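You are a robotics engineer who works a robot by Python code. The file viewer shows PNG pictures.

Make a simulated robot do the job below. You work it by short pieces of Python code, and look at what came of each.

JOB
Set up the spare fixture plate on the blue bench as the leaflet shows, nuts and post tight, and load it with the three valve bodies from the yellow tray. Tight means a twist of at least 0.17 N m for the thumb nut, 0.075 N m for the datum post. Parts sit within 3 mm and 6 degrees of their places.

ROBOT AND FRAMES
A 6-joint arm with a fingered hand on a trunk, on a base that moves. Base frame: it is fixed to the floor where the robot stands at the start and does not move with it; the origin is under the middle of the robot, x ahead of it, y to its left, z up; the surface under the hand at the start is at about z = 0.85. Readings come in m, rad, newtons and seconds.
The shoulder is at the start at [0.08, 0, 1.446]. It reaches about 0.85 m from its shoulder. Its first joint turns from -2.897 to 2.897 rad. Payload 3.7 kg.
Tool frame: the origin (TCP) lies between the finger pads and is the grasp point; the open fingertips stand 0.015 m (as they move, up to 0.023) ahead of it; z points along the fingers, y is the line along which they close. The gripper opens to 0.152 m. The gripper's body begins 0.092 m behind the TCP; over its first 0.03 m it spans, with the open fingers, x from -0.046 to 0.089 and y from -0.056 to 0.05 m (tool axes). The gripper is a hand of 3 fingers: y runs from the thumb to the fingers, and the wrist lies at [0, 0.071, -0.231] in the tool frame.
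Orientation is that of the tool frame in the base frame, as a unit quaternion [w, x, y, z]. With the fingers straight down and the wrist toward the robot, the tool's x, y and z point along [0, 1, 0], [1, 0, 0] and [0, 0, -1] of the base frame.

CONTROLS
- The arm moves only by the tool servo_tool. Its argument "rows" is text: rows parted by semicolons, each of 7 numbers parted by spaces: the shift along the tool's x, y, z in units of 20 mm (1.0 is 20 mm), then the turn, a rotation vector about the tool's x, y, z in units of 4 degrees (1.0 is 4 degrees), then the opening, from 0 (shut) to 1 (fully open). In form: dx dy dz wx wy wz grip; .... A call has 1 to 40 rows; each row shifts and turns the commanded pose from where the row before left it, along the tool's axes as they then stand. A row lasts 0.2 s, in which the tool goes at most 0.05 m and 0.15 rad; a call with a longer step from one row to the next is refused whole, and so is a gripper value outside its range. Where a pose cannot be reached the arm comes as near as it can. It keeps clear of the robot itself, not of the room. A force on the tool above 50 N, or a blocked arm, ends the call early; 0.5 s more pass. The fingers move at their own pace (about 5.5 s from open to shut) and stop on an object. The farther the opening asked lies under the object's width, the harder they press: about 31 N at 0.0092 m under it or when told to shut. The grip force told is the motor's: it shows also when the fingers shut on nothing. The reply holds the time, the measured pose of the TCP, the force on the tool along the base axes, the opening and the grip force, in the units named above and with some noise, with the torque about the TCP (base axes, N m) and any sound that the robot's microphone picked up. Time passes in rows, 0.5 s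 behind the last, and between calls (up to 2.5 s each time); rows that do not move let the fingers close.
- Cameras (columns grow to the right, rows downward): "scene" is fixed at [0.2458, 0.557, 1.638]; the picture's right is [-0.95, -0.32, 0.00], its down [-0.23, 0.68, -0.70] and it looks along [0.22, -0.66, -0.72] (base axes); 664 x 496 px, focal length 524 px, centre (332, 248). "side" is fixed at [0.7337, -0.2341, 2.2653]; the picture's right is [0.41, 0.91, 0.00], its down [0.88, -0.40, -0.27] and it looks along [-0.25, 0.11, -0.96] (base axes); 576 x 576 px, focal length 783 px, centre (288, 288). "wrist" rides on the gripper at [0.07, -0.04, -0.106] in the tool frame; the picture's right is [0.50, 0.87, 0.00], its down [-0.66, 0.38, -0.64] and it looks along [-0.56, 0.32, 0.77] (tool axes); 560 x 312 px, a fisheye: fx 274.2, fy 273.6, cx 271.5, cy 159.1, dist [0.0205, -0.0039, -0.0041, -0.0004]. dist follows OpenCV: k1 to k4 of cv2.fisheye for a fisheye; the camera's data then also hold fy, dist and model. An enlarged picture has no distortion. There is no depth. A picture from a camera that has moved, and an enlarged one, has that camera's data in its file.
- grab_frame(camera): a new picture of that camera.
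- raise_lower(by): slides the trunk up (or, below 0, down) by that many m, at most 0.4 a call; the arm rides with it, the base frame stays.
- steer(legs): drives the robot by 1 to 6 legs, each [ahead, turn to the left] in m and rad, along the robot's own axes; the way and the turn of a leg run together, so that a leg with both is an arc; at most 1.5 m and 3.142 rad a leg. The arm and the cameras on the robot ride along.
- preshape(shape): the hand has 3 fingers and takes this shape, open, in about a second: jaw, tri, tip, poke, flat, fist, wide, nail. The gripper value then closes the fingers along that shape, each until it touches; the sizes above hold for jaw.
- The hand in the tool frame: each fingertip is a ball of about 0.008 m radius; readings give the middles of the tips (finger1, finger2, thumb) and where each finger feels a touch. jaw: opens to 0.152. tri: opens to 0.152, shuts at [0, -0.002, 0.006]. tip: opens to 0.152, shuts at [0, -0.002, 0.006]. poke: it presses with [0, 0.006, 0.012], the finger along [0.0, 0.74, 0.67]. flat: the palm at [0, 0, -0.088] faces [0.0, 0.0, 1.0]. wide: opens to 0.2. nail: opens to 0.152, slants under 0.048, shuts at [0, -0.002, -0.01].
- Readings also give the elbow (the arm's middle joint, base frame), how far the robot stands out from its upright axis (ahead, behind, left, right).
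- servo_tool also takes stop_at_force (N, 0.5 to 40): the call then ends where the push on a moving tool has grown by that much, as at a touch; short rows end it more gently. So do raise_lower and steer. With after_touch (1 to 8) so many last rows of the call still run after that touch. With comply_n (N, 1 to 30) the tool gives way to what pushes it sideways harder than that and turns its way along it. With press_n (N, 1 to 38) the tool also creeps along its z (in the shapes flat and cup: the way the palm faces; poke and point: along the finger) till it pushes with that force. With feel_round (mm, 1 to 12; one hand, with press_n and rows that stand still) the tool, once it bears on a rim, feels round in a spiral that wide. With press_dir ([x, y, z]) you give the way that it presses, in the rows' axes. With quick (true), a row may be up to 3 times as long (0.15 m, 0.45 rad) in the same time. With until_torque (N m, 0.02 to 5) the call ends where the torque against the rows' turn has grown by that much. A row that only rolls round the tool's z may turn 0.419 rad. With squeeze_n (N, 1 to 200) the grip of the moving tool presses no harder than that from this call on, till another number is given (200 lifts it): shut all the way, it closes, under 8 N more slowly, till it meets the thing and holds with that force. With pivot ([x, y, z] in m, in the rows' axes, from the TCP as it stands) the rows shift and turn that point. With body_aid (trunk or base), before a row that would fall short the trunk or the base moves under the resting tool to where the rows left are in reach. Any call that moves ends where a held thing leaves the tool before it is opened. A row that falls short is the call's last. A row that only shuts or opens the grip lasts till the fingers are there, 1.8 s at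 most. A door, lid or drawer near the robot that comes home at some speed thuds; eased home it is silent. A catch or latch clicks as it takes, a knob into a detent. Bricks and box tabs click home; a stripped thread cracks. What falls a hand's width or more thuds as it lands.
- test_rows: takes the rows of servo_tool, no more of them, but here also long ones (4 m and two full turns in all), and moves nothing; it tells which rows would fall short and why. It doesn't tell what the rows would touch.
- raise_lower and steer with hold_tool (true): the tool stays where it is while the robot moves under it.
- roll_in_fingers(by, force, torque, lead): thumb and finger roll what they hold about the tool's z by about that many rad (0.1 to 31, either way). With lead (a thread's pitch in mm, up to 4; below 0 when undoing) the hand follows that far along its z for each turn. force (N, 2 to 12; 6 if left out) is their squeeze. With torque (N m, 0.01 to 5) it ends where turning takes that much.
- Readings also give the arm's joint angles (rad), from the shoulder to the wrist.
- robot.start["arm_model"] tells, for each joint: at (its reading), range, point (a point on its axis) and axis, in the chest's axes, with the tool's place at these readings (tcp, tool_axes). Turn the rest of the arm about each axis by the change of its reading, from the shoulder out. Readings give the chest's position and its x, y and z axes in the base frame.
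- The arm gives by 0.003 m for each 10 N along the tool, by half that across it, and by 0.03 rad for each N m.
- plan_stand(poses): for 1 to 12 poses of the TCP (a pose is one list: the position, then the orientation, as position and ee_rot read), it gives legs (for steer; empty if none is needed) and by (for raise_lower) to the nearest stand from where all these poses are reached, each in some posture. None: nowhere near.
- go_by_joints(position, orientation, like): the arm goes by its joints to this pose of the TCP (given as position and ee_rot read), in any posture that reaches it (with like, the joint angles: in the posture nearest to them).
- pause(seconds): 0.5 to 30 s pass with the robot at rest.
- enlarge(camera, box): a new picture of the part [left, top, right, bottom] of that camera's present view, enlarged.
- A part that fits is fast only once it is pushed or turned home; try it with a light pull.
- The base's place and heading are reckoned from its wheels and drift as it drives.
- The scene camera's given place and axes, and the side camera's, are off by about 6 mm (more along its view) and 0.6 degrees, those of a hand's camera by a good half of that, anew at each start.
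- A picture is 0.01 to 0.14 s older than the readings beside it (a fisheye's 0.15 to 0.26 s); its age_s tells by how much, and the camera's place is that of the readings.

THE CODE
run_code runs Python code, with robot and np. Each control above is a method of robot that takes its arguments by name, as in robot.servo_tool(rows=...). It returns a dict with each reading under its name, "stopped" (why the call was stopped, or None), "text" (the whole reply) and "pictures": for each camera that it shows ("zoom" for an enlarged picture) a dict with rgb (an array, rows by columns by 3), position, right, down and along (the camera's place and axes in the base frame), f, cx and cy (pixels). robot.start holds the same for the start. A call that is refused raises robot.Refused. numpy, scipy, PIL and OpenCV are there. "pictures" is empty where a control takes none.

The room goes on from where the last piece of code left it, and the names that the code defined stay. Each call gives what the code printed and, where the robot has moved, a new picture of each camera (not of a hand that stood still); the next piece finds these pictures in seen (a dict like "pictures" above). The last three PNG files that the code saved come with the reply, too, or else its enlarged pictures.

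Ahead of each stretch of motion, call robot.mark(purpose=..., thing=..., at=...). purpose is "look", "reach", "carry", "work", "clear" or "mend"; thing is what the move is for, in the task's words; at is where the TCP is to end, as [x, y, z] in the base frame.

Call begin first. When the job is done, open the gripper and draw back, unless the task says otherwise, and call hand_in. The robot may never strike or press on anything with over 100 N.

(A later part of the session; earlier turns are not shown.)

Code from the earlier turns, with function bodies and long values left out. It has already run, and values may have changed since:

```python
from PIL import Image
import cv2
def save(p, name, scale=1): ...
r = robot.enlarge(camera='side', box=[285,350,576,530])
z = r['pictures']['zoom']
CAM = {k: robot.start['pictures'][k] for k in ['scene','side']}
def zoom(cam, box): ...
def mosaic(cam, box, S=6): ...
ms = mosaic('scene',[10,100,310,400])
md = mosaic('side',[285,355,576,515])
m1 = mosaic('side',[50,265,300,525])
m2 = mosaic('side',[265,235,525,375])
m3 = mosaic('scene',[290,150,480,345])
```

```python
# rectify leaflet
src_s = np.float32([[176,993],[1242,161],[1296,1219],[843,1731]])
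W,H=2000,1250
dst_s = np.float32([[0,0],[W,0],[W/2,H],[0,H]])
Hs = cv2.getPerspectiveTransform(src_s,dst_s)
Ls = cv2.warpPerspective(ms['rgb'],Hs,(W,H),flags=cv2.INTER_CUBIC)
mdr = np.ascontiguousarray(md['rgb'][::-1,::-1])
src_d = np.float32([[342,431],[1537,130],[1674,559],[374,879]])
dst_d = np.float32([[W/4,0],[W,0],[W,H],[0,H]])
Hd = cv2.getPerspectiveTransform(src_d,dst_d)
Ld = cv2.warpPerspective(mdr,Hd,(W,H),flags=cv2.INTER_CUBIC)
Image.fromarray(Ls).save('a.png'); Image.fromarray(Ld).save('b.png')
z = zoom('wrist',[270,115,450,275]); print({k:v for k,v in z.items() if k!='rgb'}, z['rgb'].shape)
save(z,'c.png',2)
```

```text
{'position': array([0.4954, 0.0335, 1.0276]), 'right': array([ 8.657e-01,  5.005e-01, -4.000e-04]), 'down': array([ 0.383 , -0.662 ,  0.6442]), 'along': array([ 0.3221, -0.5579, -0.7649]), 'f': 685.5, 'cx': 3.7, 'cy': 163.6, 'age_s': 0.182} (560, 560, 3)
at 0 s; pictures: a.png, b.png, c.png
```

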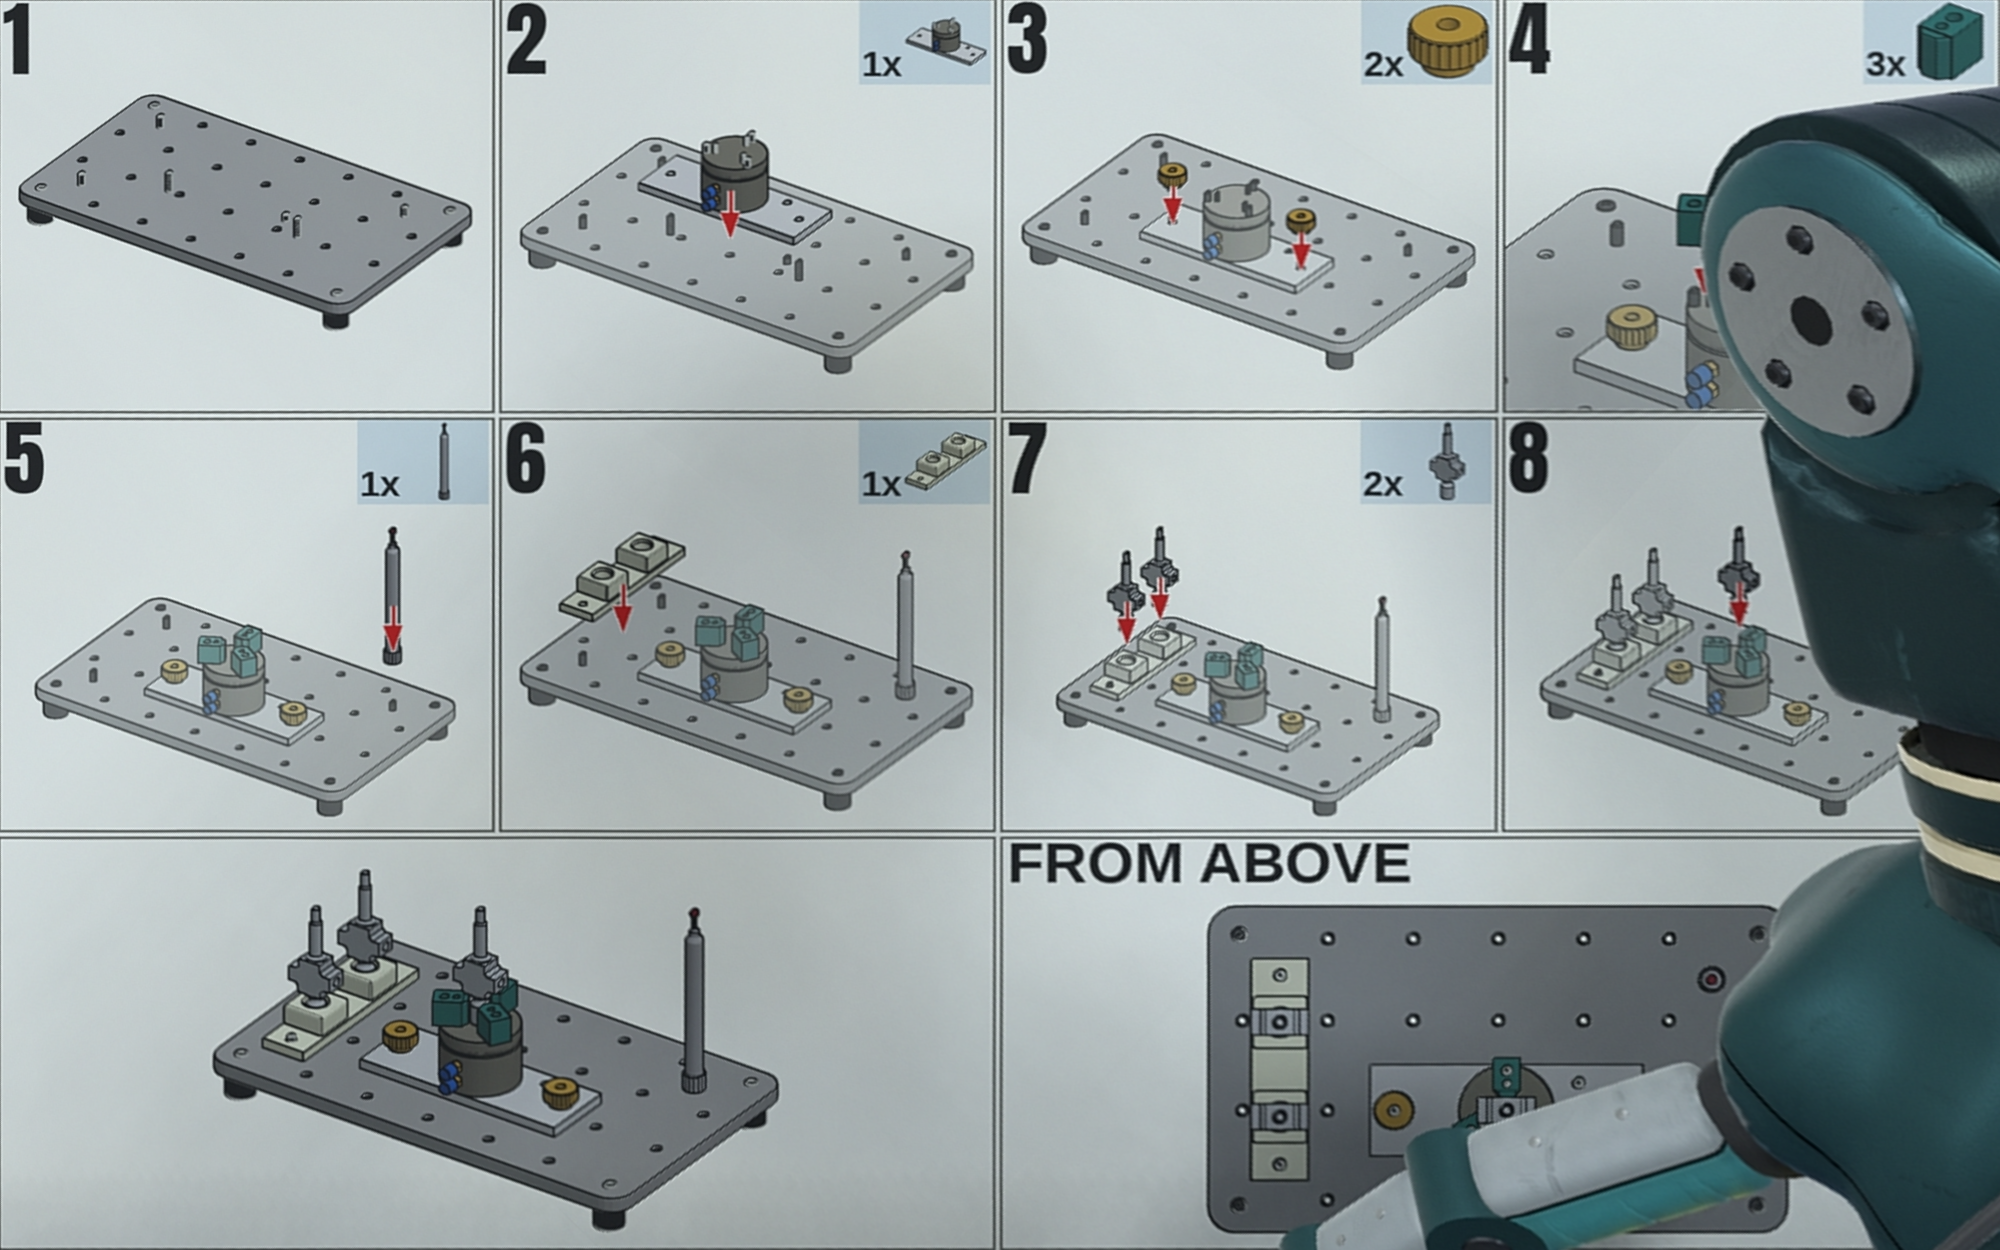

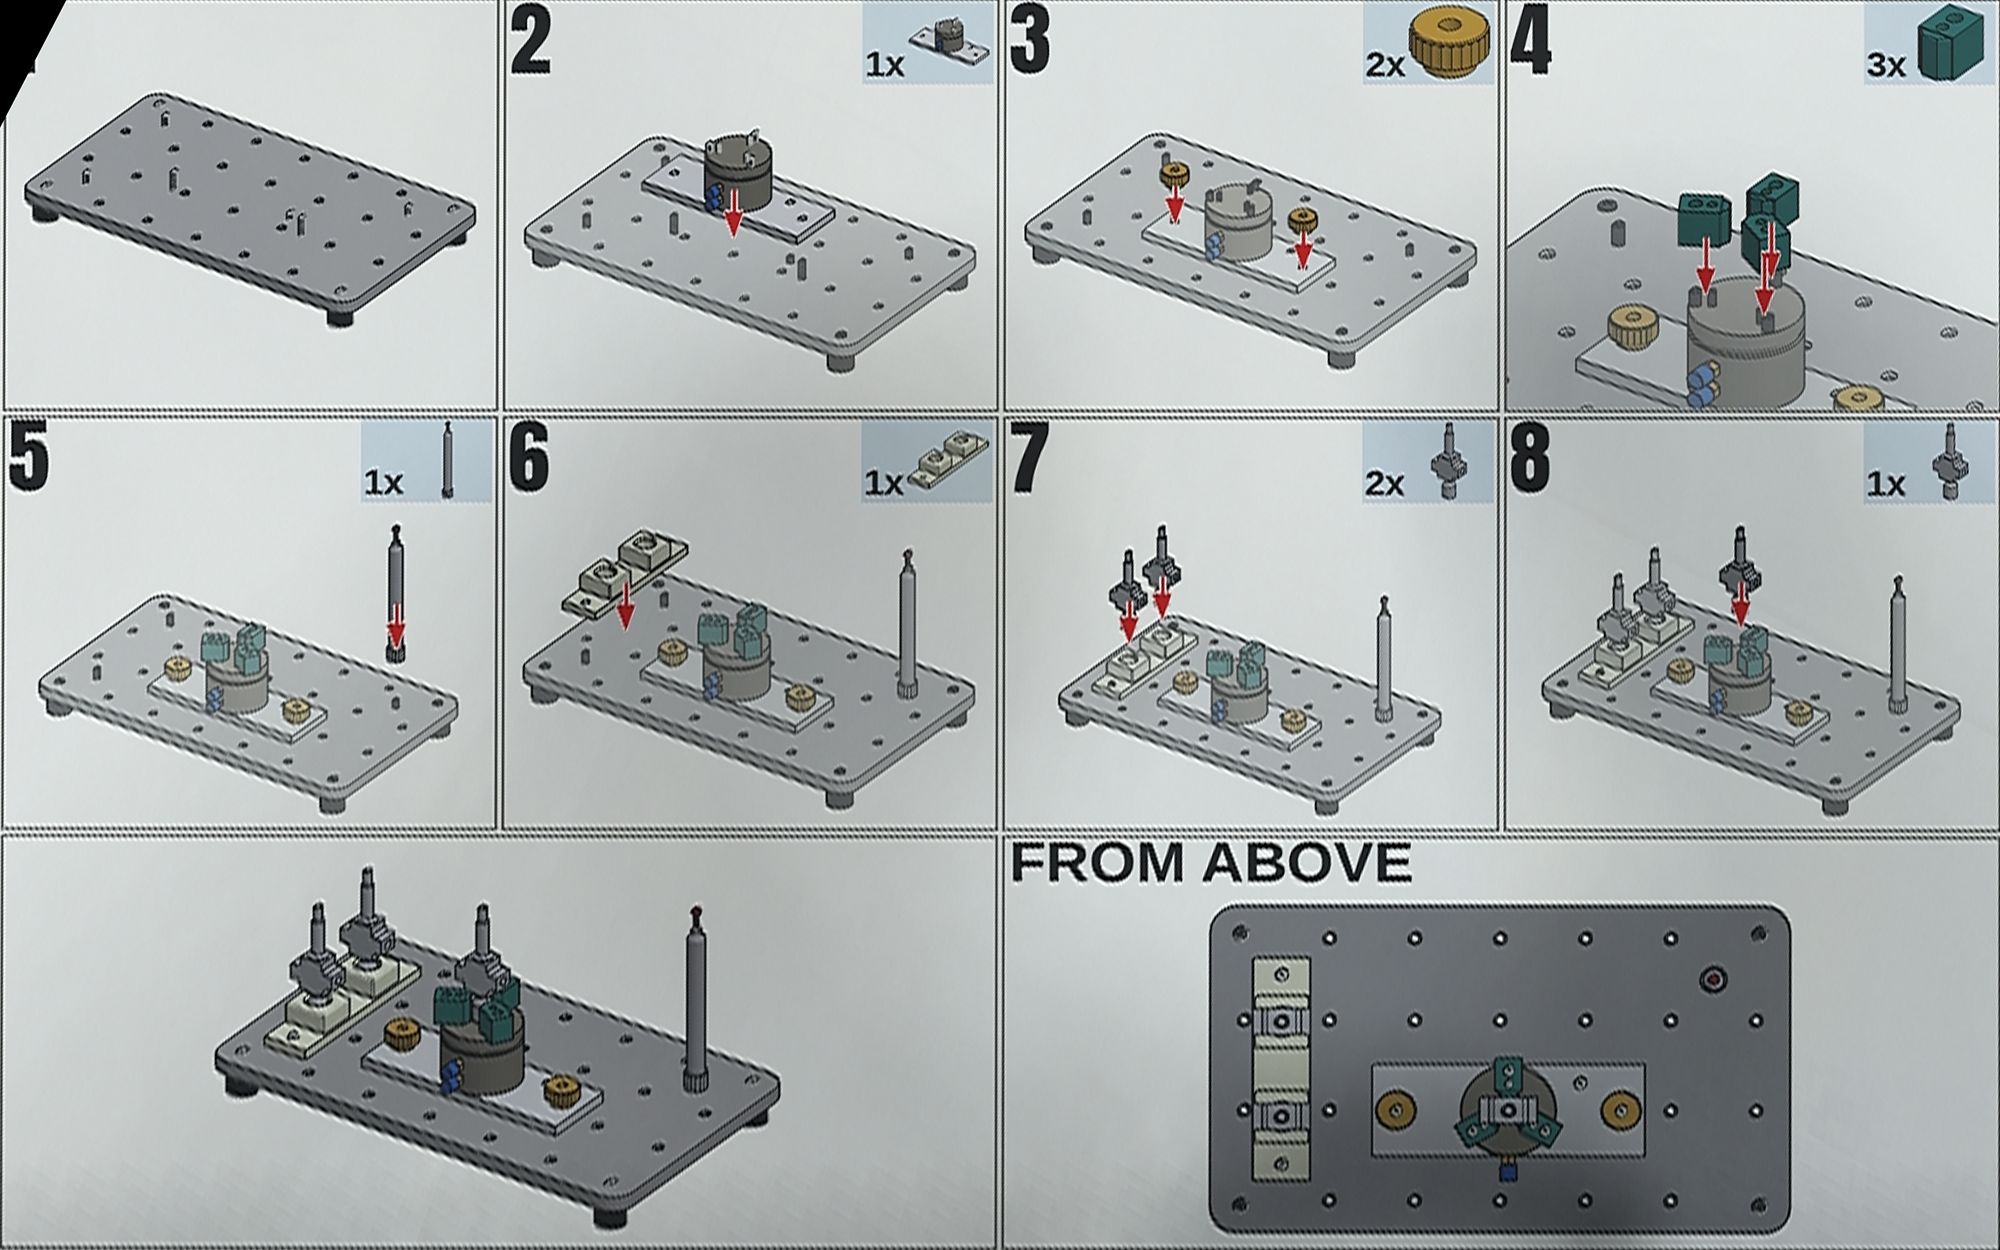

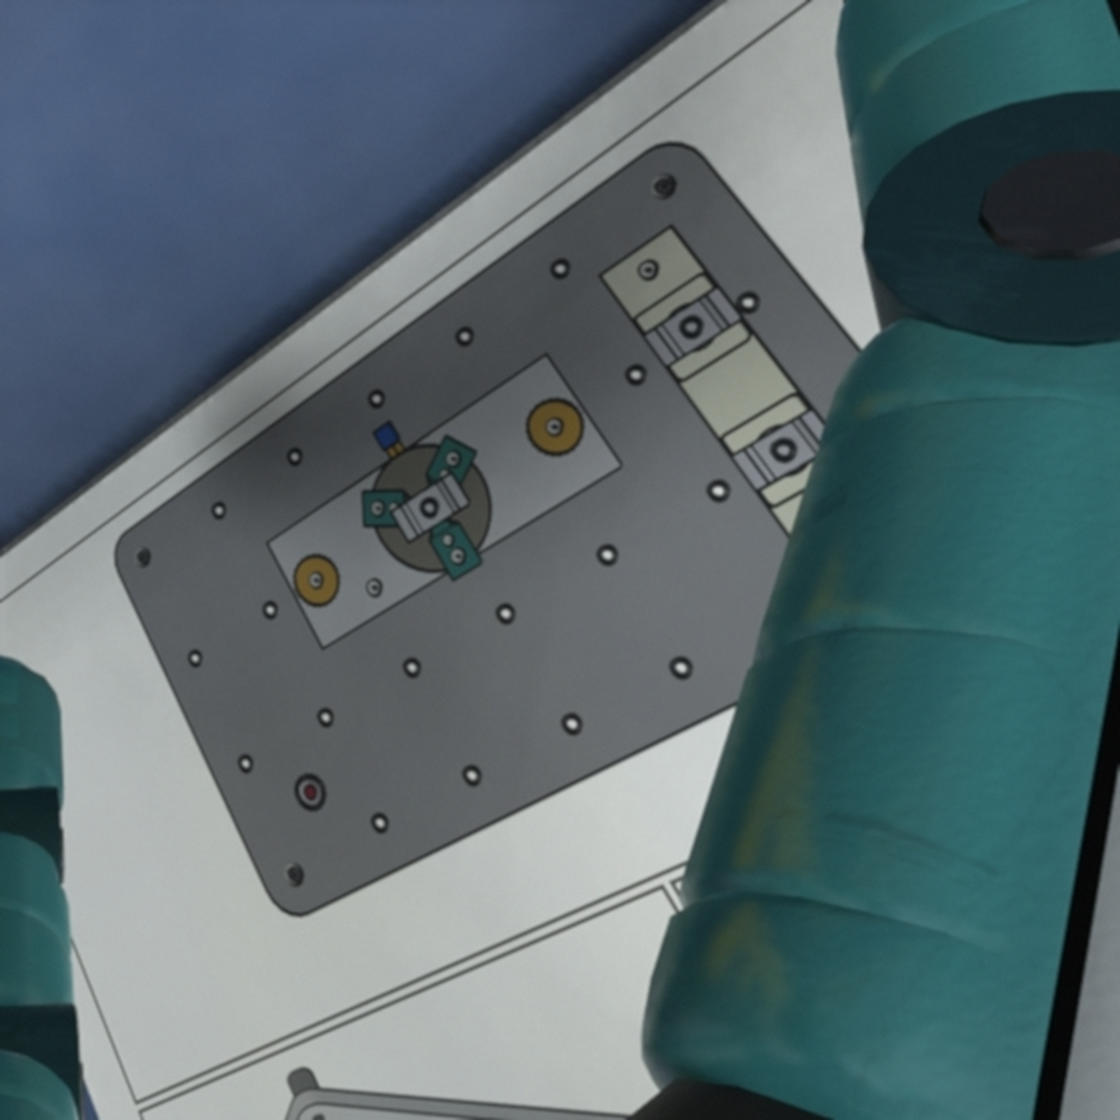

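```python
from scipy.spatial.transform import Rotation as Rot
from scipy.optimize import least_squares
np.set_printoptions(precision=4, suppress=True, linewidth=160)
def Rc(c):
    M = np.array([c['right'],c['down'],c['along']],float)
    U,_,V = np.linalg.svd(M); return U@V
def ray(c,u,v):
    d = Rc(c).T@np.array([(u-c['cx'])/c['f'],(v-c['cy'])/c['f'],1.0]); return np.array(c['position'],float), d/np.linalg.norm(d)
def onz(c,u,v,z):
    o,d = ray(c,u,v); return o+d*(z-o[2])/d[2]
def proj(c,P):
    q = (np.atleast_2d(P)-c['position'])@Rc(c).T
    return np.stack([c['cx']+c['f']*q[:,0]/q[:,2], c['cy']+c['f']*q[:,1]/q[:,2]],1)
def tri(obs):
    A=np.zeros((3,3)); b=np.zeros(3); rs=[ray(*o) for o in obs]
    for o,d in rs:
        M=np.eye(3)-np.outer(d,d); A+=M; b+=M@o
    P=np.linalg.solve(A,b)
    return P, [round(float(np.linalg.norm(np.cross(P-o,d))),4) for o,d in rs]
for n,a,b in [('c1',(1123,128),(721,658)),('c2',(1246,652),(274,487)),('c3',(138,357),(1036,151)),('h',(959,177),(774,558)),('studL',(863,363),(676,391)),('studR',(425,466),(820,182)),('chuckhole',(1067,1038),(152,325))]:
    print(n, tri([(m1,*a),(m3,*b)]))
for n,a,b in [('v1',(217,131),(596,776)),('v2',(275,327),(401,703))]:
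    print(n, tri([(m2,*a),(m3,*b)]))
for n,a,b in [('nut',(912,364),(1631,1591)),('ball',(1429,303),(1144,1578)),('jaw',(1150,443),(1372,1691))]:
    print(n, tri([(m2,*a),(ms,*b)]))
for i in range(4):
    r = robot.grab_frame(camera='wrist'); p=r['pictures']['wrist']; print(p['position'],p['right'],p['along'])
print(r['text'], r.keys())
```

```text
c1 (array([ 0.3311, -0.1595,  0.8739]), [0.005, 0.005])
c2 (array([ 0.4964, -0.1904,  0.873 ]), [0.0042, 0.0042])
c3 (array([ 0.275 , -0.4605,  0.8757]), [0.005, 0.005])
h (array([ 0.3245, -0.2116,  0.8731]), [0.005, 0.005])
studL (array([ 0.3722, -0.2605,  0.8939]), [0.0048, 0.0048])
studR (array([ 0.3479, -0.3911,  0.8943]), [0.0046, 0.0046])
chuckhole (array([ 0.5766, -0.2846,  0.8474]), [0.004, 0.004])
v1 (array([ 0.3476, -0.0381,  0.942 ]), [0.0047, 0.0047])
v2 (array([ 0.4095, -0.0477,  0.9415]), [0.0046, 0.0046])
nut (array([0.4827, 0.1377, 0.8629]), [0.0044, 0.0044])
ball (array([0.5512, 0.243 , 0.9958]), [0.0033, 0.0033])
jaw (array([0.5363, 0.1917, 0.8672]), [0.0042, 0.0042])
[0.4954 0.0335 1.0276] [ 0.8657  0.5005 -0.0004] [ 0.3221 -0.5579 -0.7649]
[0.4954 0.0335 1.0276] [ 0.8657  0.5005 -0.0004] [ 0.3221 -0.5579 -0.7649]
[0.4954 0.0335 1.0276] [ 0.8657  0.5005 -0.0004] [ 0.3221 -0.5579 -0.7649]
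[0.4954 0.0335 1.0276] [ 0.8657  0.5005 -0.0004] [ 0.3221 -0.5579 -0.7649]
taken dict_keys(['stopped', 'text', 'taken', 'pictures'])
at 0 s; pictures: none, as the robot has not moved
```

```python
w0 = zoom('wrist',[0,0,560,312]); print({k:v for k,v in w0.items() if k!='rgb'}, w0['rgb'].shape)
save(w0,'a.png',2)
w1 = zoom('wrist',[0,100,180,280]); print({k:v for k,v in w1.items() if k!='rgb'})
save(w1,'b.png',2)
w2 = zoom('wrist',[130,180,290,312]); print({k:v for k,v in w2.items() if k!='rgb'})
save(w2,'c.png',2)
```

```text
{'position': array([0.4954, 0.0335, 1.0276]), 'right': array([ 0.8657,  0.5005, -0.0004]), 'down': array([ 0.383 , -0.662 ,  0.6442]), 'along': array([ 0.3221, -0.5579, -0.7649]), 'f': 130.5, 'cx': 279.8, 'cy': 279.8, 'age_s': 0.182} (560, 560, 3)
{'position': array([0.4954, 0.0335, 1.0276]), 'right': array([ 0.8657,  0.5005, -0.0004]), 'down': array([ 0.383 , -0.662 ,  0.6442]), 'along': array([ 0.3221, -0.5579, -0.7649]), 'f': 421.4, 'cx': 706.1, 'cy': 192.4, 'age_s': 0.182}
{'position': array([0.4954, 0.0335, 1.0276]), 'right': array([ 0.8657,  0.5005, -0.0004]), 'down': array([ 0.383 , -0.662 ,  0.6442]), 'along': array([ 0.3221, -0.5579, -0.7649]), 'f': 787.0, 'cx': 500.6, 'cy': -21.5, 'age_s': 0.182}
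at 0 s; pictures: a.png, b.png, c.png
```

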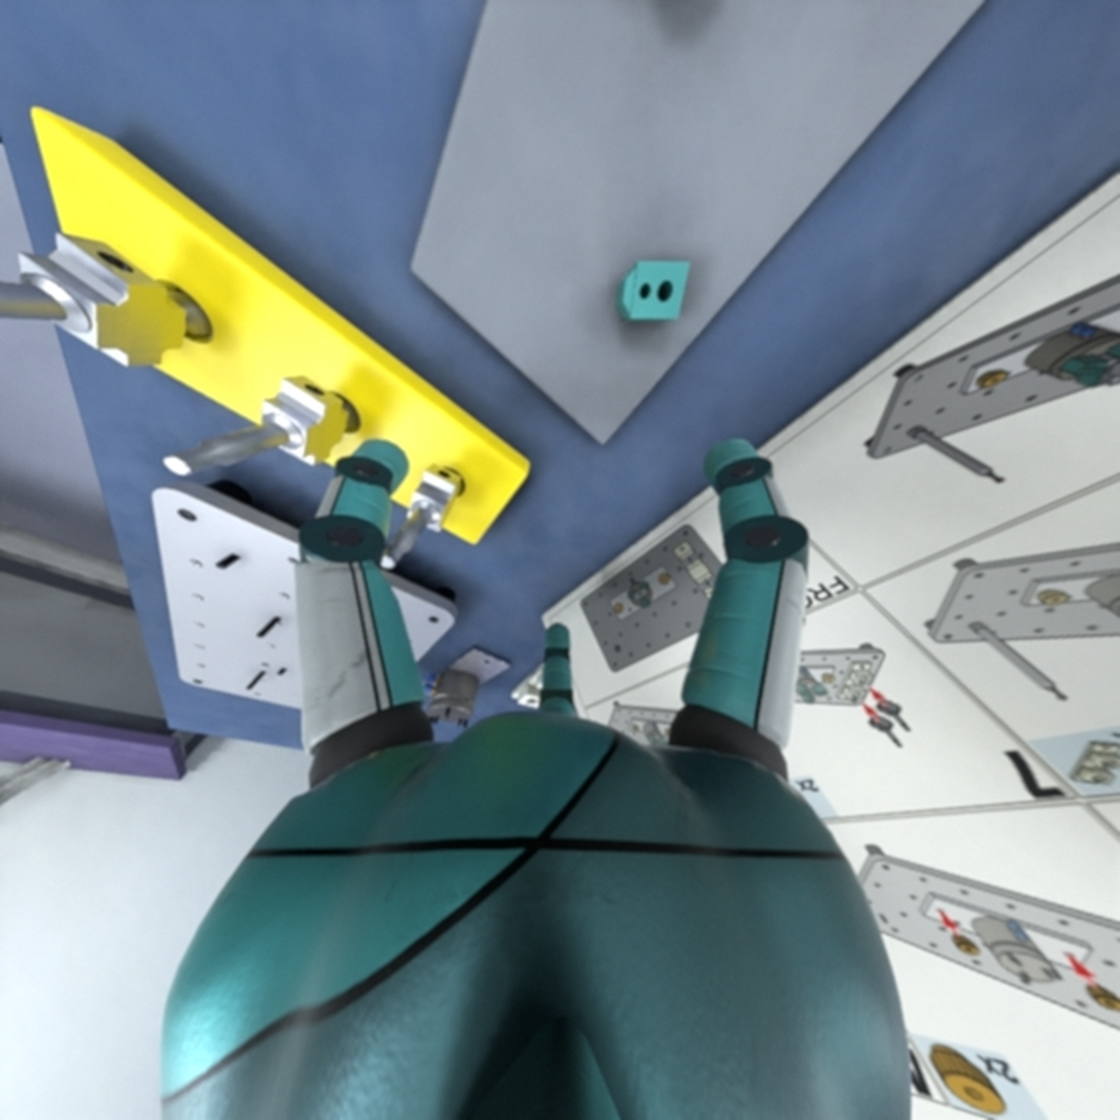

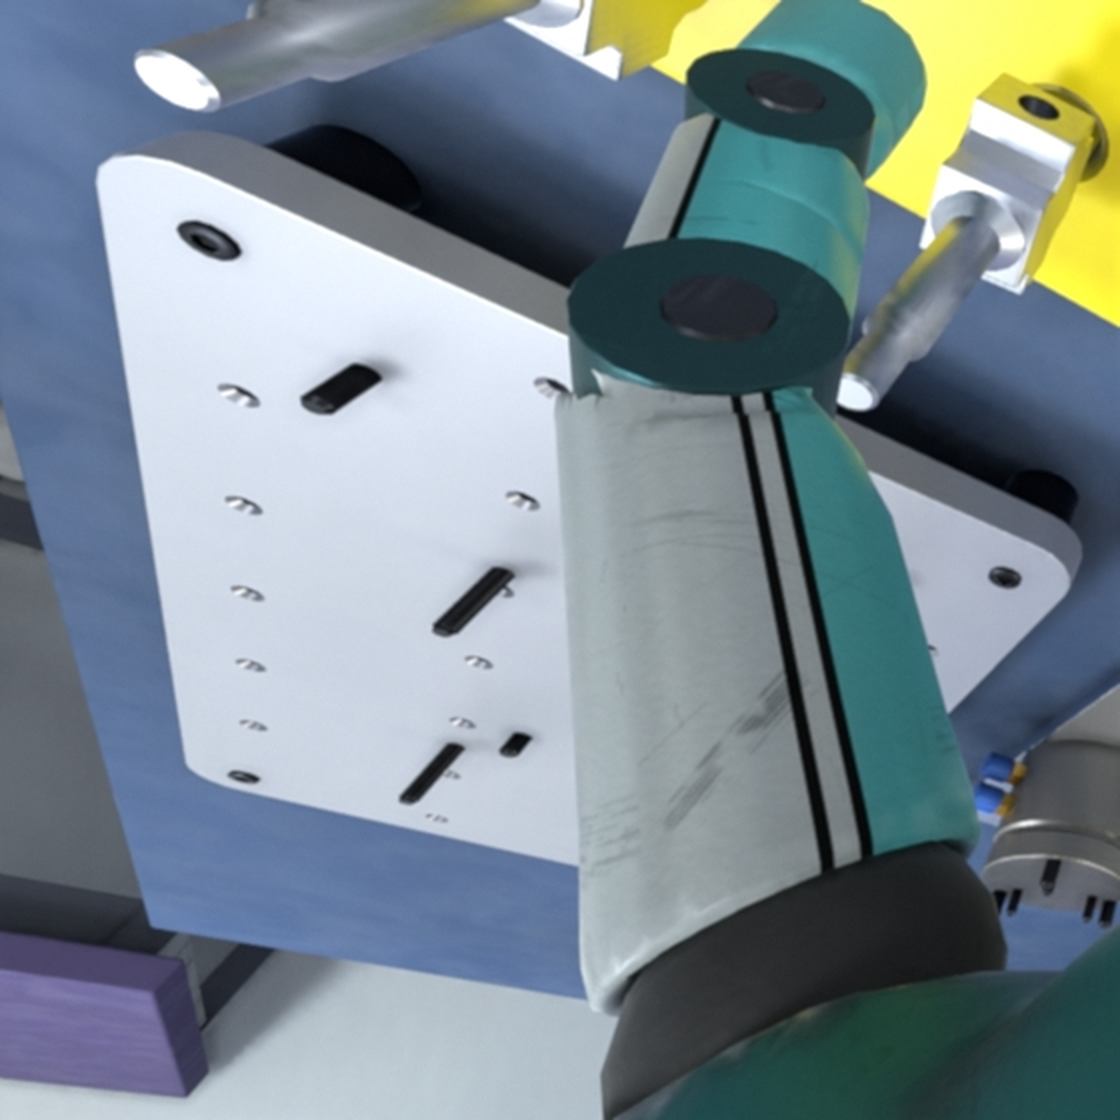

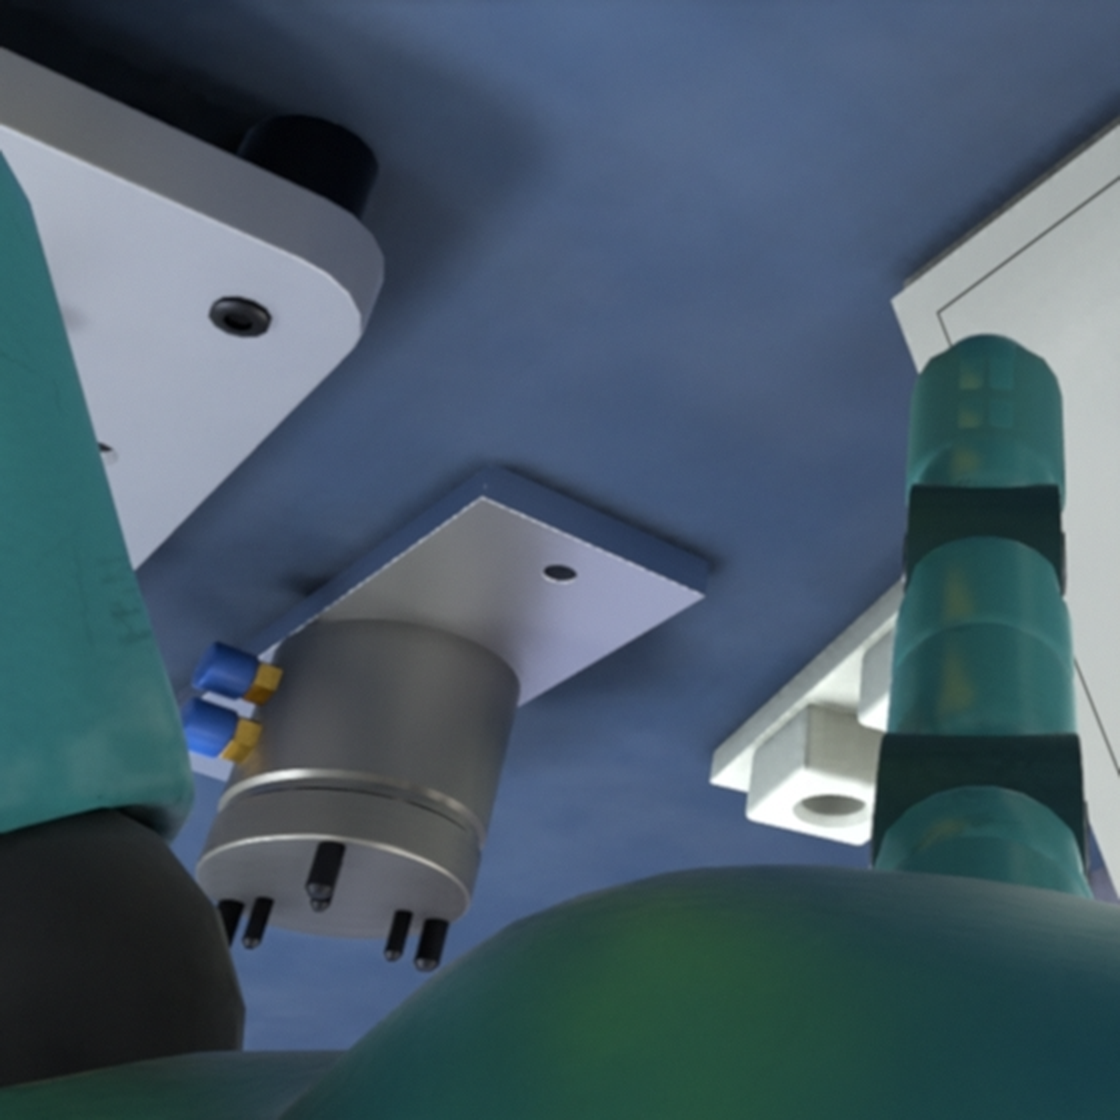

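```python
def sc(p,s):
    d=dict(p); d.update(rgb=cv2.resize(p['rgb'],None,fx=s,fy=s,interpolation=cv2.INTER_CUBIC),f=p['f']*s,cx=p['cx']*s,cy=p['cy']*s); return d
def tag(p,cam,vid=None):
    p['cam']=cam; p['vid']=vid; return p
for p in (m1,m2,md): tag(p,'side')
for p in (m3,ms): tag(p,'scene')
W0,W1,W2=[tag(sc(p,2),'wrist',0) for p in (w0,w1,w2)]
OBS=[]
def add(p,d,s=1.0):
    q={k:v for k,v in p.items() if k!='rgb'}
    for n,uv in d.items(): OBS.append((q,n,np.array(uv,float),s))
add(m1,dict(s00=(1123,128),h01=(959,177),h02=(798,214),h03=(636,252),h04=(474,290),h05=(311,328),s06=(138,357),
 h10=(1159,309),h11=(997,348),h12=(834,386),h13=(671,424),h14=(507,463),h15=(342,502),h16=(177,541),
 h20=(1200,483),h21=(1036,522),h22=(872,561),h23=(707,601),h24=(541,640),h25=(375,680),h26=(208,719),
 s30=(1246,652),h31=(1072,684),h32=(906,724),h33=(740,764),h34=(573,804),h35=(405,845),s36=(230,896)),0.5)
def blob(p,uv,r=22,frac=0.8):
    g=cv2.cvtColor(p['rgb'],cv2.COLOR_RGB2GRAY).astype(float)
    u,v=int(uv[0]),int(uv[1]); c=g[v-r:v+r+1,u-r:u+r+1]
    bg=np.median(np.r_[c[0],c[-1],c[:,0],c[:,-1]])
    m=(c<bg*frac).astype(np.uint8)
    cs,_=cv2.findContours(m,cv2.RETR_EXTERNAL,cv2.CHAIN_APPROX_NONE)
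    k=max(cs,key=lambda k:cv2.pointPolygonTest(k,(r,r),True))
    e=cv2.fitEllipse(k)
    return np.array([e[0][0]+u-r+.5,e[0][1]+v-r+.5]), e[1]
for i,(q,n,uv,s) in enumerate(OBS):
    c,ax=blob(m1,uv); print(n,c-uv,np.round(ax,1),end='; ')
    if np.linalg.norm(c-uv)<2: OBS[i]=(q,n,c,s)
add(m3,dict(s00=(721,658),h01=(774,558),h02=(830,468),h03=(883,383),h04=(933,302),h05=(981,226),s06=(1036,151),
 h10=(562,594),h11=(624,503),h13=(739,334),h14=(792,256),h15=(843,182),h16=(891,112),
 h20=(414,538),h21=(479,449),h22=(542,365),h23=(600,286),h24=(656,211),h25=(709,139),
 s30=(274,487),h31=(352,402),h32=(417,321),h33=(478,244),h34=(536,171), ckL=(152,325),ckA=(194,374),v1=(596,776),v2=(401,703)))
add(W1,dict(s00=(209,240),h01=(238,395),h02=(243,505),h03=(247,593),h04=(250,664),h05=(253,725),s06=(243,777),h11=(522,501),h13=(479,662),h14=(462,722),h16=(436,818),s30=(1005,577),v2=(175,80),v3=(856,392)),1.5)
add(W2,dict(s30=(240,316),ckL=(560,573),ckA=(483,497),ckB=(704,595),lfBR=(938,313)),1.5)
add(m1,dict(ckL=(1067.5,1038.5),ckA=(1099,936),ckB=(1129,1125)))
add(m2,dict(v1=(217,131),v2=(275,327),v3=(333,528),n1=(912,364),ball=(1429,303),j2b=(1150,443),j2s=(1130,425),j1b=(792,572),j1s=(770,557)))
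add(ms,dict(n1=(1631,1591),ball=(1144,1578),j2b=(1372,1691),j2s=(1402,1690),j1b=(1573,1360),j1s=(1600,1355),lfTR=(1242,161),lfBL=(843,1731)))
hh,ww=md['rgb'].shape[:2]
add(md,dict(lfTR=(ww-1537,hh-130),lfBL=(ww-374,hh-879),lfBR=(ww-1674,hh-559)),1.5)
add(W0,dict(j1b=(665,291),j1s=(645,290)),1.0)
CAL=dict(side=np.zeros(6),scene=np.zeros(6),wrist=np.zeros(6)); VD={}; PTS={}
def cal(p,C=None,V=None):
    C=CAL if C is None else C; V=VD if V is None else V
    R=p['R0'] if 'R0' in p else Rc(p); pos=np.array(p.get('p0',p['position']),float)
    d=C[p['cam']]+(V.get(p['vid'],0) if p['cam']=='wrist' else 0)
    R2=Rot.from_rotvec(d[3:]).as_matrix().T@R
    q=dict(p); q.update(R0=R,p0=pos,position=pos+R.T@d[:3],right=R2[0],down=R2[1],along=R2[2]); return q
def BA(verbose=True, sv=(0.0005,0.001), extra=None):
    names=sorted({o[1] for o in OBS if len({(b[0]['cam'],b[0]['vid']) for b in OBS if b[1]==o[1]})>1 or o[1][0]=='h'})
    vids=sorted({o[0]['vid'] for o in OBS if o[0]['cam']=='wrist'})
    ob=[o for o in OBS if o[1] in names]
    P0=[]
    for n in names:
        oo=[(cal(o[0]),*o[2]) for o in ob if o[1]==n]
        P0.append(PTS[n] if n in PTS else (tri(oo)[0] if len(oo)>1 else onz(*oo[0],0.875)))
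    keys=['side','scene']+vids
    ki=np.array([keys.index(o[0]['vid'] if o[0]['cam']=='wrist' else o[0]['cam']) for o in ob]); pi=np.array([names.index(o[1]) for o in ob])
    R0=np.array([o[0]['R0'] if 'R0' in o[0] else Rc(o[0]) for o in ob]); p0=np.array([o[0].get('p0',o[0]['position']) for o in ob])
    F=np.array([o[0]['f'] for o in ob]); Cc=np.array([[o[0]['cx'],o[0]['cy']] for o in ob]); UV=np.array([o[2] for o in ob]); S=np.array([o[3] for o in ob])
    hi=[i for i,n in enumerate(names) if n[0]=='h']; nv=len(vids)
    def un(x): return x[:18].reshape(3,6), x[18:18+6*nv].reshape(nv,6), x[18+6*nv:].reshape(-1,3)
    def rep(x):
        C,V,P=un(x); D=np.vstack([C[:2],C[2]+V])[ki]
        q=np.einsum('nij,nj->ni',R0,P[pi]-p0)-D[:,:3]
        q=Rot.from_rotvec(D[:,3:]).inv().apply(q)
        return Cc+F[:,None]*q[:,:2]/q[:,2:]-UV
    def f(x):
        C,V,P=un(x)
        pr=np.array([.005,.005,.009,.008,.008,.008])
        r=[(rep(x)/S[:,None]).ravel(),C[0]/pr,C[1]/pr,C[2]/(pr*.55),(V/np.array([sv[0]]*3+[sv[1]]*3)).ravel(),(P[hi,2]-P[hi,2].mean())/0.00005]
        if extra: r.append(extra(C,dict(zip(names,P))))
        return np.concatenate(r)
    x0=np.r_[CAL['side'],CAL['scene'],CAL['wrist'],np.ravel([VD.get(v,np.zeros(6)) for v in vids]),np.ravel(P0)]
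    s=least_squares(f,x0,x_scale=0.001,loss='soft_l1',f_scale=2.0)
    C,V,P=un(s.x); CAL.update(side=C[0],scene=C[1],wrist=C[2]); VD.update(dict(zip(vids,V))); PTS.update(dict(zip(names,P)))
    e=rep(s.x); sd=np.sqrt(np.diag(np.linalg.pinv(s.jac.T@s.jac)))
    if verbose:
        print('\ncost',s.cost,'n',len(ob)); print(C); print('sd',sd[:18].reshape(3,6)); print('V',V*1000); print('pt sd',un(sd)[2][hi[0]], 'plate z',P[hi,2].mean())
        print([(o[0]['cam'],o[0]['vid'],o[1],np.round(x,1)) for o,x in zip(ob,e) if np.linalg.norm(x)>2.5*o[3]])
BA()
for n in PTS: print(n,PTS[n])
```

```text
s00 [1.2819 0.4165] [28.2 28.4]; h01 [0.7297 0.0716] [22.7 23.8]; h02 [0.5826 0.4968] [22.5 24.2]; h03 [0.9007 0.2435] [22.9 24.1]; h04 [0.473  0.0419] [23.  24.5]; h05 [0.3011 0.0351] [23.  24.6]; s06 [0.7211 0.9993] [28.4 29.6]; h10 [0.7228 1.0602] [23.2 24.2]; h11 [0.7998 0.1247] [23.2 24.1]; h12 [1.2229 0.4155] [23.5 24.4]; h13 [0.7639 0.9452] [23.1 24.7]; h14 [0.5893 0.6018] [23.6 24.9]; h15 [0.89   0.3488] [23.3 25.1]; h16 [0.4146 0.3462] [23.5 25.1]; h20 [0.4059 0.9751] [23.5 24.4]; h21 [0.6384 0.9622] [23.5 24.4]; h22 [0.491  1.0094] [23.5 24.6]; h23 [0.3956 0.2603] [23.9 24.9]; h24 [0.5678 0.5612] [23.7 25. ]; h25 [0.2016 0.3155] [23.8 25.4]; h26 [0.0446 0.9891] [23.8 25.6]; s30 [0.8378 1.0067] [29.3 29.5]; h31 [0.7174 0.6971] [24.1 24.9]; h32 [1.076  0.6034] [24.2 25. ]; h33 [0.5302 0.6645] [24.2 25.1]; h34 [0.325  0.8689] [24.2 25.6]; h35 [0.2067 0.1591] [24.2 25.8]; s36 [0.9459 1.2469] [29.5 31. ]; 
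cost 7.766154548444841 n 99
[[-0.0023  0.0015 -0.0021  0.006  -0.003   0.0017]
 [ 0.0008  0.0003  0.0048  0.0055 -0.0009  0.0071]
 [ 0.0005 -0.0005 -0.0029  0.002   0.0004 -0.0016]]
sd [[0.0035 0.0038 0.0077 0.0027 0.0022 0.0032]
 [0.0029 0.0026 0.0055 0.0013 0.0026 0.0026]
 [0.0023 0.0024 0.0043 0.0018 0.0025 0.0027]]
V [[ 0.0178 -0.018  -0.0284  0.1001  0.0204 -0.0815]]
pt sd [0.0029 0.0039 0.0044] plate z 0.8803055093837622
[]
ball [0.5473 0.2392 1.0047]
ckA [ 0.5483 -0.2657  0.8561]
ckB [ 0.6026 -0.2795  0.8561]
ckL [ 0.5721 -0.2861  0.8564]
h01 [ 0.3216 -0.2131  0.8803]
h02 [ 0.3122 -0.2627  0.8803]
h03 [ 0.3029 -0.3122  0.8803]
h04 [ 0.2936 -0.3617  0.8803]
h05 [ 0.2842 -0.4112  0.8803]
h10 [ 0.3854 -0.174   0.8803]
h11 [ 0.3761 -0.2235  0.8803]
h12 [ 0.3668 -0.273   0.8803]
h13 [ 0.3574 -0.3225  0.8803]
h14 [ 0.3481 -0.372   0.8803]
h15 [ 0.3387 -0.4215  0.8803]
h16 [ 0.3294 -0.471   0.8803]
h20 [ 0.4399 -0.1842  0.8803]
h21 [ 0.4306 -0.2338  0.8803]
h22 [ 0.4213 -0.2833  0.8803]
h23 [ 0.412  -0.3328  0.8803]
h24 [ 0.4026 -0.3823  0.8803]
h25 [ 0.3933 -0.4318  0.8803]
h26 [ 0.3839 -0.4813  0.8803]
h31 [ 0.4801 -0.2431  0.8803]
h32 [ 0.4708 -0.2926  0.8803]
h33 [ 0.4615 -0.3421  0.8803]
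h34 [ 0.4521 -0.3916  0.8803]
h35 [ 0.4427 -0.4411  0.8803]
j1b [0.5237 0.0705 0.8783]
j1s [0.5167 0.0666 0.8785]
j2b [0.5325 0.188  0.8782]
j2s [0.5249 0.1851 0.8781]
lfBL [0.6716 0.2357 0.8596]
lfBR [ 0.5969 -0.1625  0.8599]
lfTR [ 0.7269 -0.1872  1.0882]
n1 [0.4794 0.1345 0.8732]
s00 [ 0.3284 -0.1611  0.8809]
s06 [ 0.2716 -0.4621  0.8811]
s30 [ 0.4928 -0.1922  0.881 ]
v1 [ 0.3448 -0.0402  0.9487]
v2 [ 0.4064 -0.0498  0.9485]
v3 [ 0.4683 -0.0598  0.9481]
at 0 s; pictures: none, as the robot has not moved
```

```python
AM=robot.start['arm_model']
A_at=np.array(AM['at']); A_rg=np.array(AM['range']); A_pt=np.array(AM['point']); A_ax=np.array(AM['axis'])
JI=[0,1,3,4,5,6]
def fk(q,chest=np.array([0,0,1.4449]),full=False):
    R=np.eye(3); t=np.zeros(3); pts=[]; axs=[]
    for i in JI:
        a=A_ax[i]/np.linalg.norm(A_ax[i]); pts.append(R@A_pt[i]+t+chest); axs.append(R@a)
        Ri=Rot.from_rotvec(a*(q[i]-A_at[i])).as_matrix()
        t=R@(A_pt[i]-Ri@A_pt[i])+t; R=R@Ri
    p=R@np.array(AM['tcp'])+t+chest; Rt=R@np.array(AM['tool_axes']).T
    return (p,Rt,np.array(pts),np.array(axs)) if full else (p,Rt)
R0T=np.array([[0,1,0],[1,0,0],[0,0,-1.]])
def RY(deg): return Rot.from_euler('z',deg,degrees=True).as_matrix()@R0T   # tool y heading = deg
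def ik(p,R,q0,chest=np.array([0,0,1.4449]),lim=True):
    q=np.array(q0,float)
    for it in range(60):
        pp,RR,pts,axs=fk(q,chest,True)
        e=np.r_[p-pp,Rot.from_matrix(R@RR.T).as_rotvec()]
        if np.linalg.norm(e)<1e-5: break
        J=np.vstack([np.cross(axs,pp-pts).T,axs.T])
        dq=J.T@np.linalg.solve(J@J.T+1e-4*np.eye(6),e); dq*=min(1,0.3/np.abs(dq).max())
        q[JI]+=dq
        if lim: q=np.clip(q,A_rg[:,0],A_rg[:,1])
    return q,np.linalg.norm(e)
for name,P in [('chuck',[0.556,-0.35,0.89]),('chuckT',[0.36,-0.33,0.92]),('post',[0.42,-0.46,0.98]),('nestT',[0.41,-0.2,0.9]),('nest',[0.66,-0.31,0.87]),('mat',[0.5,0.2,0.87])]:
    print(name)
    for sgn in (1,-1):
        q=A_at.copy()
        for y in range(0,211,10):
            q,e=ik(np.array(P),RY(sgn*y),q,lim=False)
            if y%30==0: print('  ',sgn*y,np.round(q[JI],2),round(e,4),'' if np.all(q>=A_rg[:,0])&np.all(q<=A_rg[:,1]) else 'LIM')
```

```text
chuck
   0 [ 0.57  0.92  0.44 -0.31 -1.94 -0.56] 0.1335 
   30 [ 0.53  0.9   0.44 -0.53 -1.7  -1.01] 0.1162 
   60 [ 0.51  0.87  0.44 -0.66 -1.37 -1.42] 0.0872 
   90 [ 0.53  0.85  0.44 -0.66 -1.   -1.84] 0.0611 
   120 [ 0.58  0.83  0.44 -0.44 -0.67 -2.43] 0.0303 
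   150 [ 0.65  0.83  0.42  0.14 -0.56 -3.35] 0.0099 LIM
   180 [ 0.71  0.82  0.48  0.56 -0.82 -4.13] 0.0395 LIM
   210 [ 0.75  0.84  0.48  0.67 -1.17 -4.62] 0.067 LIM
   0 [ 0.57  0.92  0.44 -0.31 -1.94 -0.56] 0.1335 
   -30 [ 0.62  0.92  0.44 -0.06 -2.05 -0.1 ] 0.1291 LIM
   -60 [ 0.68  0.92  0.44  0.21 -2.01  0.36] 0.1333 
   -90 [ 0.72  0.91  0.44  0.45 -1.82  0.82] 0.1269 
   -120 [ 0.75  0.89  0.44  0.62 -1.52  1.25] 0.0989 
   -150 [ 0.75  0.86  0.44  0.67 -1.15  1.66] 0.0721 
   -180 [ 0.71  0.84  0.44  0.57 -0.8   2.15] 0.0438 
   -210 [ 0.65  0.83  0.42  0.14 -0.56  2.93] 0.0099 
chuckT
   0 [ 0.76  0.59  1.   -0.53 -2.07 -0.9 ] 0.0 LIM
   30 [ 0.71  0.47  1.2  -0.69 -1.87 -1.38] 0.0 
   60 [ 0.71  0.35  1.4  -0.68 -1.6  -1.83] 0.0 
   90 [ 0.75  0.25  1.56 -0.51 -1.32 -2.31] 0.0 
   120 [ 0.83  0.2   1.63 -0.15 -1.15 -2.91] 0.0 
   150 [ 0.93  0.21  1.62  0.28 -1.18 -3.57] 0.0 LIM
   180 [ 1.01  0.28  1.52  0.58 -1.4  -4.13] 0.0 LIM
   210 [ 1.03  0.39  1.35  0.7  -1.69 -4.59] 0.0 LIM
   0 [ 0.76  0.59  1.   -0.53 -2.07 -0.9 ] 0.0 LIM
   -30 [ 0.82  0.67  0.84 -0.23 -2.18 -0.36] 0.0 LIM
   -60 [ 0.89  0.69  0.81  0.12 -2.19  0.19] 0.0 LIM
   -90 [ 0.96  0.62  0.94  0.45 -2.12  0.74] 0.0 LIM
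   -120 [ 1.01  0.51  1.14  0.65 -1.94  1.24] 0.0 
   -150 [ 1.03  0.39  1.35  0.7  -1.69  1.69] 0.0 
   -180 [ 1.01  0.28  1.52  0.58 -1.4   2.15] 0.0 
   -210 [ 0.93  0.21  1.62  0.28 -1.18  2.71] 0.0 
post
   0 [ 0.84  1.23 -0.06 -0.49 -1.66 -0.76] 0.0535 LIM
   30 [ 0.81  1.2  -0.03 -0.67 -1.4  -1.14] 0.0271 LIM
   60 [ 0.82  1.23 -0.15 -0.81 -1.02 -1.44] 0.0 LIM
   90 [ 0.85  1.36 -0.5  -1.01 -0.52 -1.61] 0.0 LIM
   120 [ 0.92  1.4  -0.62 -0.75 -0.12 -2.29] 0.0 LIM
   150 [ 0.99  1.38 -0.57  1.06 -0.34 -4.54] 0.0 LIM
   180 [ 1.04  1.3  -0.34  0.9  -0.79 -4.78] 0.0 LIM
   210 [ 1.06  1.18 -0.    0.73 -1.28 -4.98] 0.0114 LIM
   0 [ 0.84  1.23 -0.06 -0.49 -1.66 -0.76] 0.0535 LIM
   -30 [ 0.89  1.24 -0.06 -0.23 -1.83 -0.35] 0.0713 LIM
   -60 [ 0.95  1.24 -0.06  0.06 -1.87  0.1 ] 0.0747 LIM
   -90 [ 1.    1.24 -0.06  0.35 -1.77  0.53] 0.0653 LIM
   -120 [ 1.04  1.22 -0.06  0.59 -1.55  0.92] 0.0414 LIM
   -150 [ 1.06  1.18  0.    0.73 -1.28  1.31] 0.0114 LIM
   -180 [ 1.04  1.3  -0.34  0.9  -0.79  1.5 ] 0.0 LIM
   -210 [ 0.99  1.38 -0.57  1.06 -0.34  1.74] 0.0 LIM
nestT
   0 [ 0.46  0.47  1.14 -0.37 -2.22 -0.59] 0.0 LIM
   30 [ 0.4   0.39  1.28 -0.61 -2.04 -1.1 ] 0.0 LIM
   60 [ 0.36  0.28  1.44 -0.71 -1.79 -1.55] 0.0 
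   90 [ 0.37  0.17  1.6  -0.64 -1.49 -1.98] 0.0 
   120 [ 0.44  0.08  1.71 -0.4  -1.22 -2.51] 0.0 
   150 [ 0.55  0.05  1.75  0.02 -1.1  -3.17] 0.0 LIM
   180 [ 0.66  0.09  1.7   0.43 -1.23 -3.82] 0.0 LIM
   210 [ 0.72  0.17  1.59  0.66 -1.51 -4.34] 0.0 LIM
   0 [ 0.46  0.47  1.14 -0.37 -2.22 -0.59] 0.0 LIM
   -30 [ 0.54  0.5   1.08 -0.02 -2.28 -0.02] 0.0 LIM
   -60 [ 0.62  0.47  1.13  0.34 -2.23  0.55] 0.0 LIM
   -90 [ 0.69  0.39  1.26  0.6  -2.06  1.06] 0.0 LIM
   -120 [ 0.73  0.29  1.43  0.71 -1.81  1.51] 0.0 
   -150 [ 0.72  0.17  1.59  0.66 -1.51  1.95] 0.0 
   -180 [ 0.66  0.09  1.7   0.43 -1.23  2.46] 0.0 
   -210 [ 0.55  0.05  1.75  0.02 -1.1   3.11] 0.0 LIM
nest
   0 [ 0.44  0.93  0.44 -0.23 -2.   -0.42] 0.2042 
   30 [ 0.4   0.92  0.44 -0.44 -1.8  -0.88] 0.2043 
   60 [ 0.38  0.9   0.44 -0.58 -1.47 -1.34] 0.1794 
   90 [ 0.39  0.88  0.44 -0.58 -1.09 -1.81] 0.1732 
   120 [ 0.43  0.86  0.44 -0.37 -0.74 -2.4 ] 0.1631 
   150 [ 0.49  0.85  0.44 -0.02 -0.59 -3.1 ] 0.0749 LIM
   180 [ 0.55  0.86  0.44  0.33 -0.71 -3.8 ] 0.1566 LIM
   210 [ 0.59  0.87  0.44  0.57 -1.04 -4.41] 0.175 LIM
   0 [ 0.44  0.93  0.44 -0.23 -2.   -0.42] 0.2042 
   -30 [ 0.49  0.94  0.44  0.01 -2.06  0.02] 0.197 LIM
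   -60 [ 0.54  0.93  0.44  0.25 -1.98  0.48] 0.2092 
   -90 [ 0.58  0.92  0.44  0.47 -1.76  0.94] 0.2014 
   -120 [ 0.6   0.9   0.44  0.59 -1.42  1.4 ] 0.177 
   -150 [ 0.59  0.87  0.44  0.57 -1.04  1.87] 0.1734 
   -180 [ 0.55  0.86  0.44  0.33 -0.71  2.48] 0.1565 
   -210 [ 0.49  0.85  0.44 -0.02 -0.59  3.18] 0.0749 LIM
mat
   0 [-0.39  0.8   0.44  0.25 -1.89  0.38] 0.0274 
   30 [-0.45  0.81  0.44 -0.04 -1.94 -0.07] 0.0302 
   60 [-0.52  0.8   0.44 -0.33 -1.85 -0.51] 0.0241 
   90 [-0.57  0.84  0.29 -0.57 -1.56 -0.86] 0.0 
   120 [-0.6   0.56  0.86 -0.7  -1.5  -1.42] 0.0 
   150 [-0.58  0.41  1.12 -0.65 -1.24 -1.91] 0.0 
   180 [-0.52  0.32  1.27 -0.39 -0.99 -2.51] 0.0 
   210 [-0.43  0.29  1.3   0.08 -0.9  -3.26] 0.0 LIM
   0 [-0.39  0.8   0.44  0.25 -1.89  0.38] 0.0274 
   -30 [-0.33  0.78  0.46  0.51 -1.72  0.8 ] 0.0092 
   -60 [-0.3   0.62  0.75  0.68 -1.56  1.27] 0.0 
   -90 [-0.3   0.45  1.05  0.69 -1.33  1.76] 0.0 
   -120 [-0.35  0.34  1.23  0.5  -1.06  2.31] 0.0 
   -150 [-0.43  0.29  1.3   0.08 -0.9   3.02] 0.0 LIM
   -180 [-0.52  0.32  1.27 -0.39 -0.99  3.78] 0.0 LIM
   -210 [-0.58  0.41  1.12 -0.65 -1.24  4.37] 0.0 LIM
at 0 s; pictures: none, as the robot has not moved
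```

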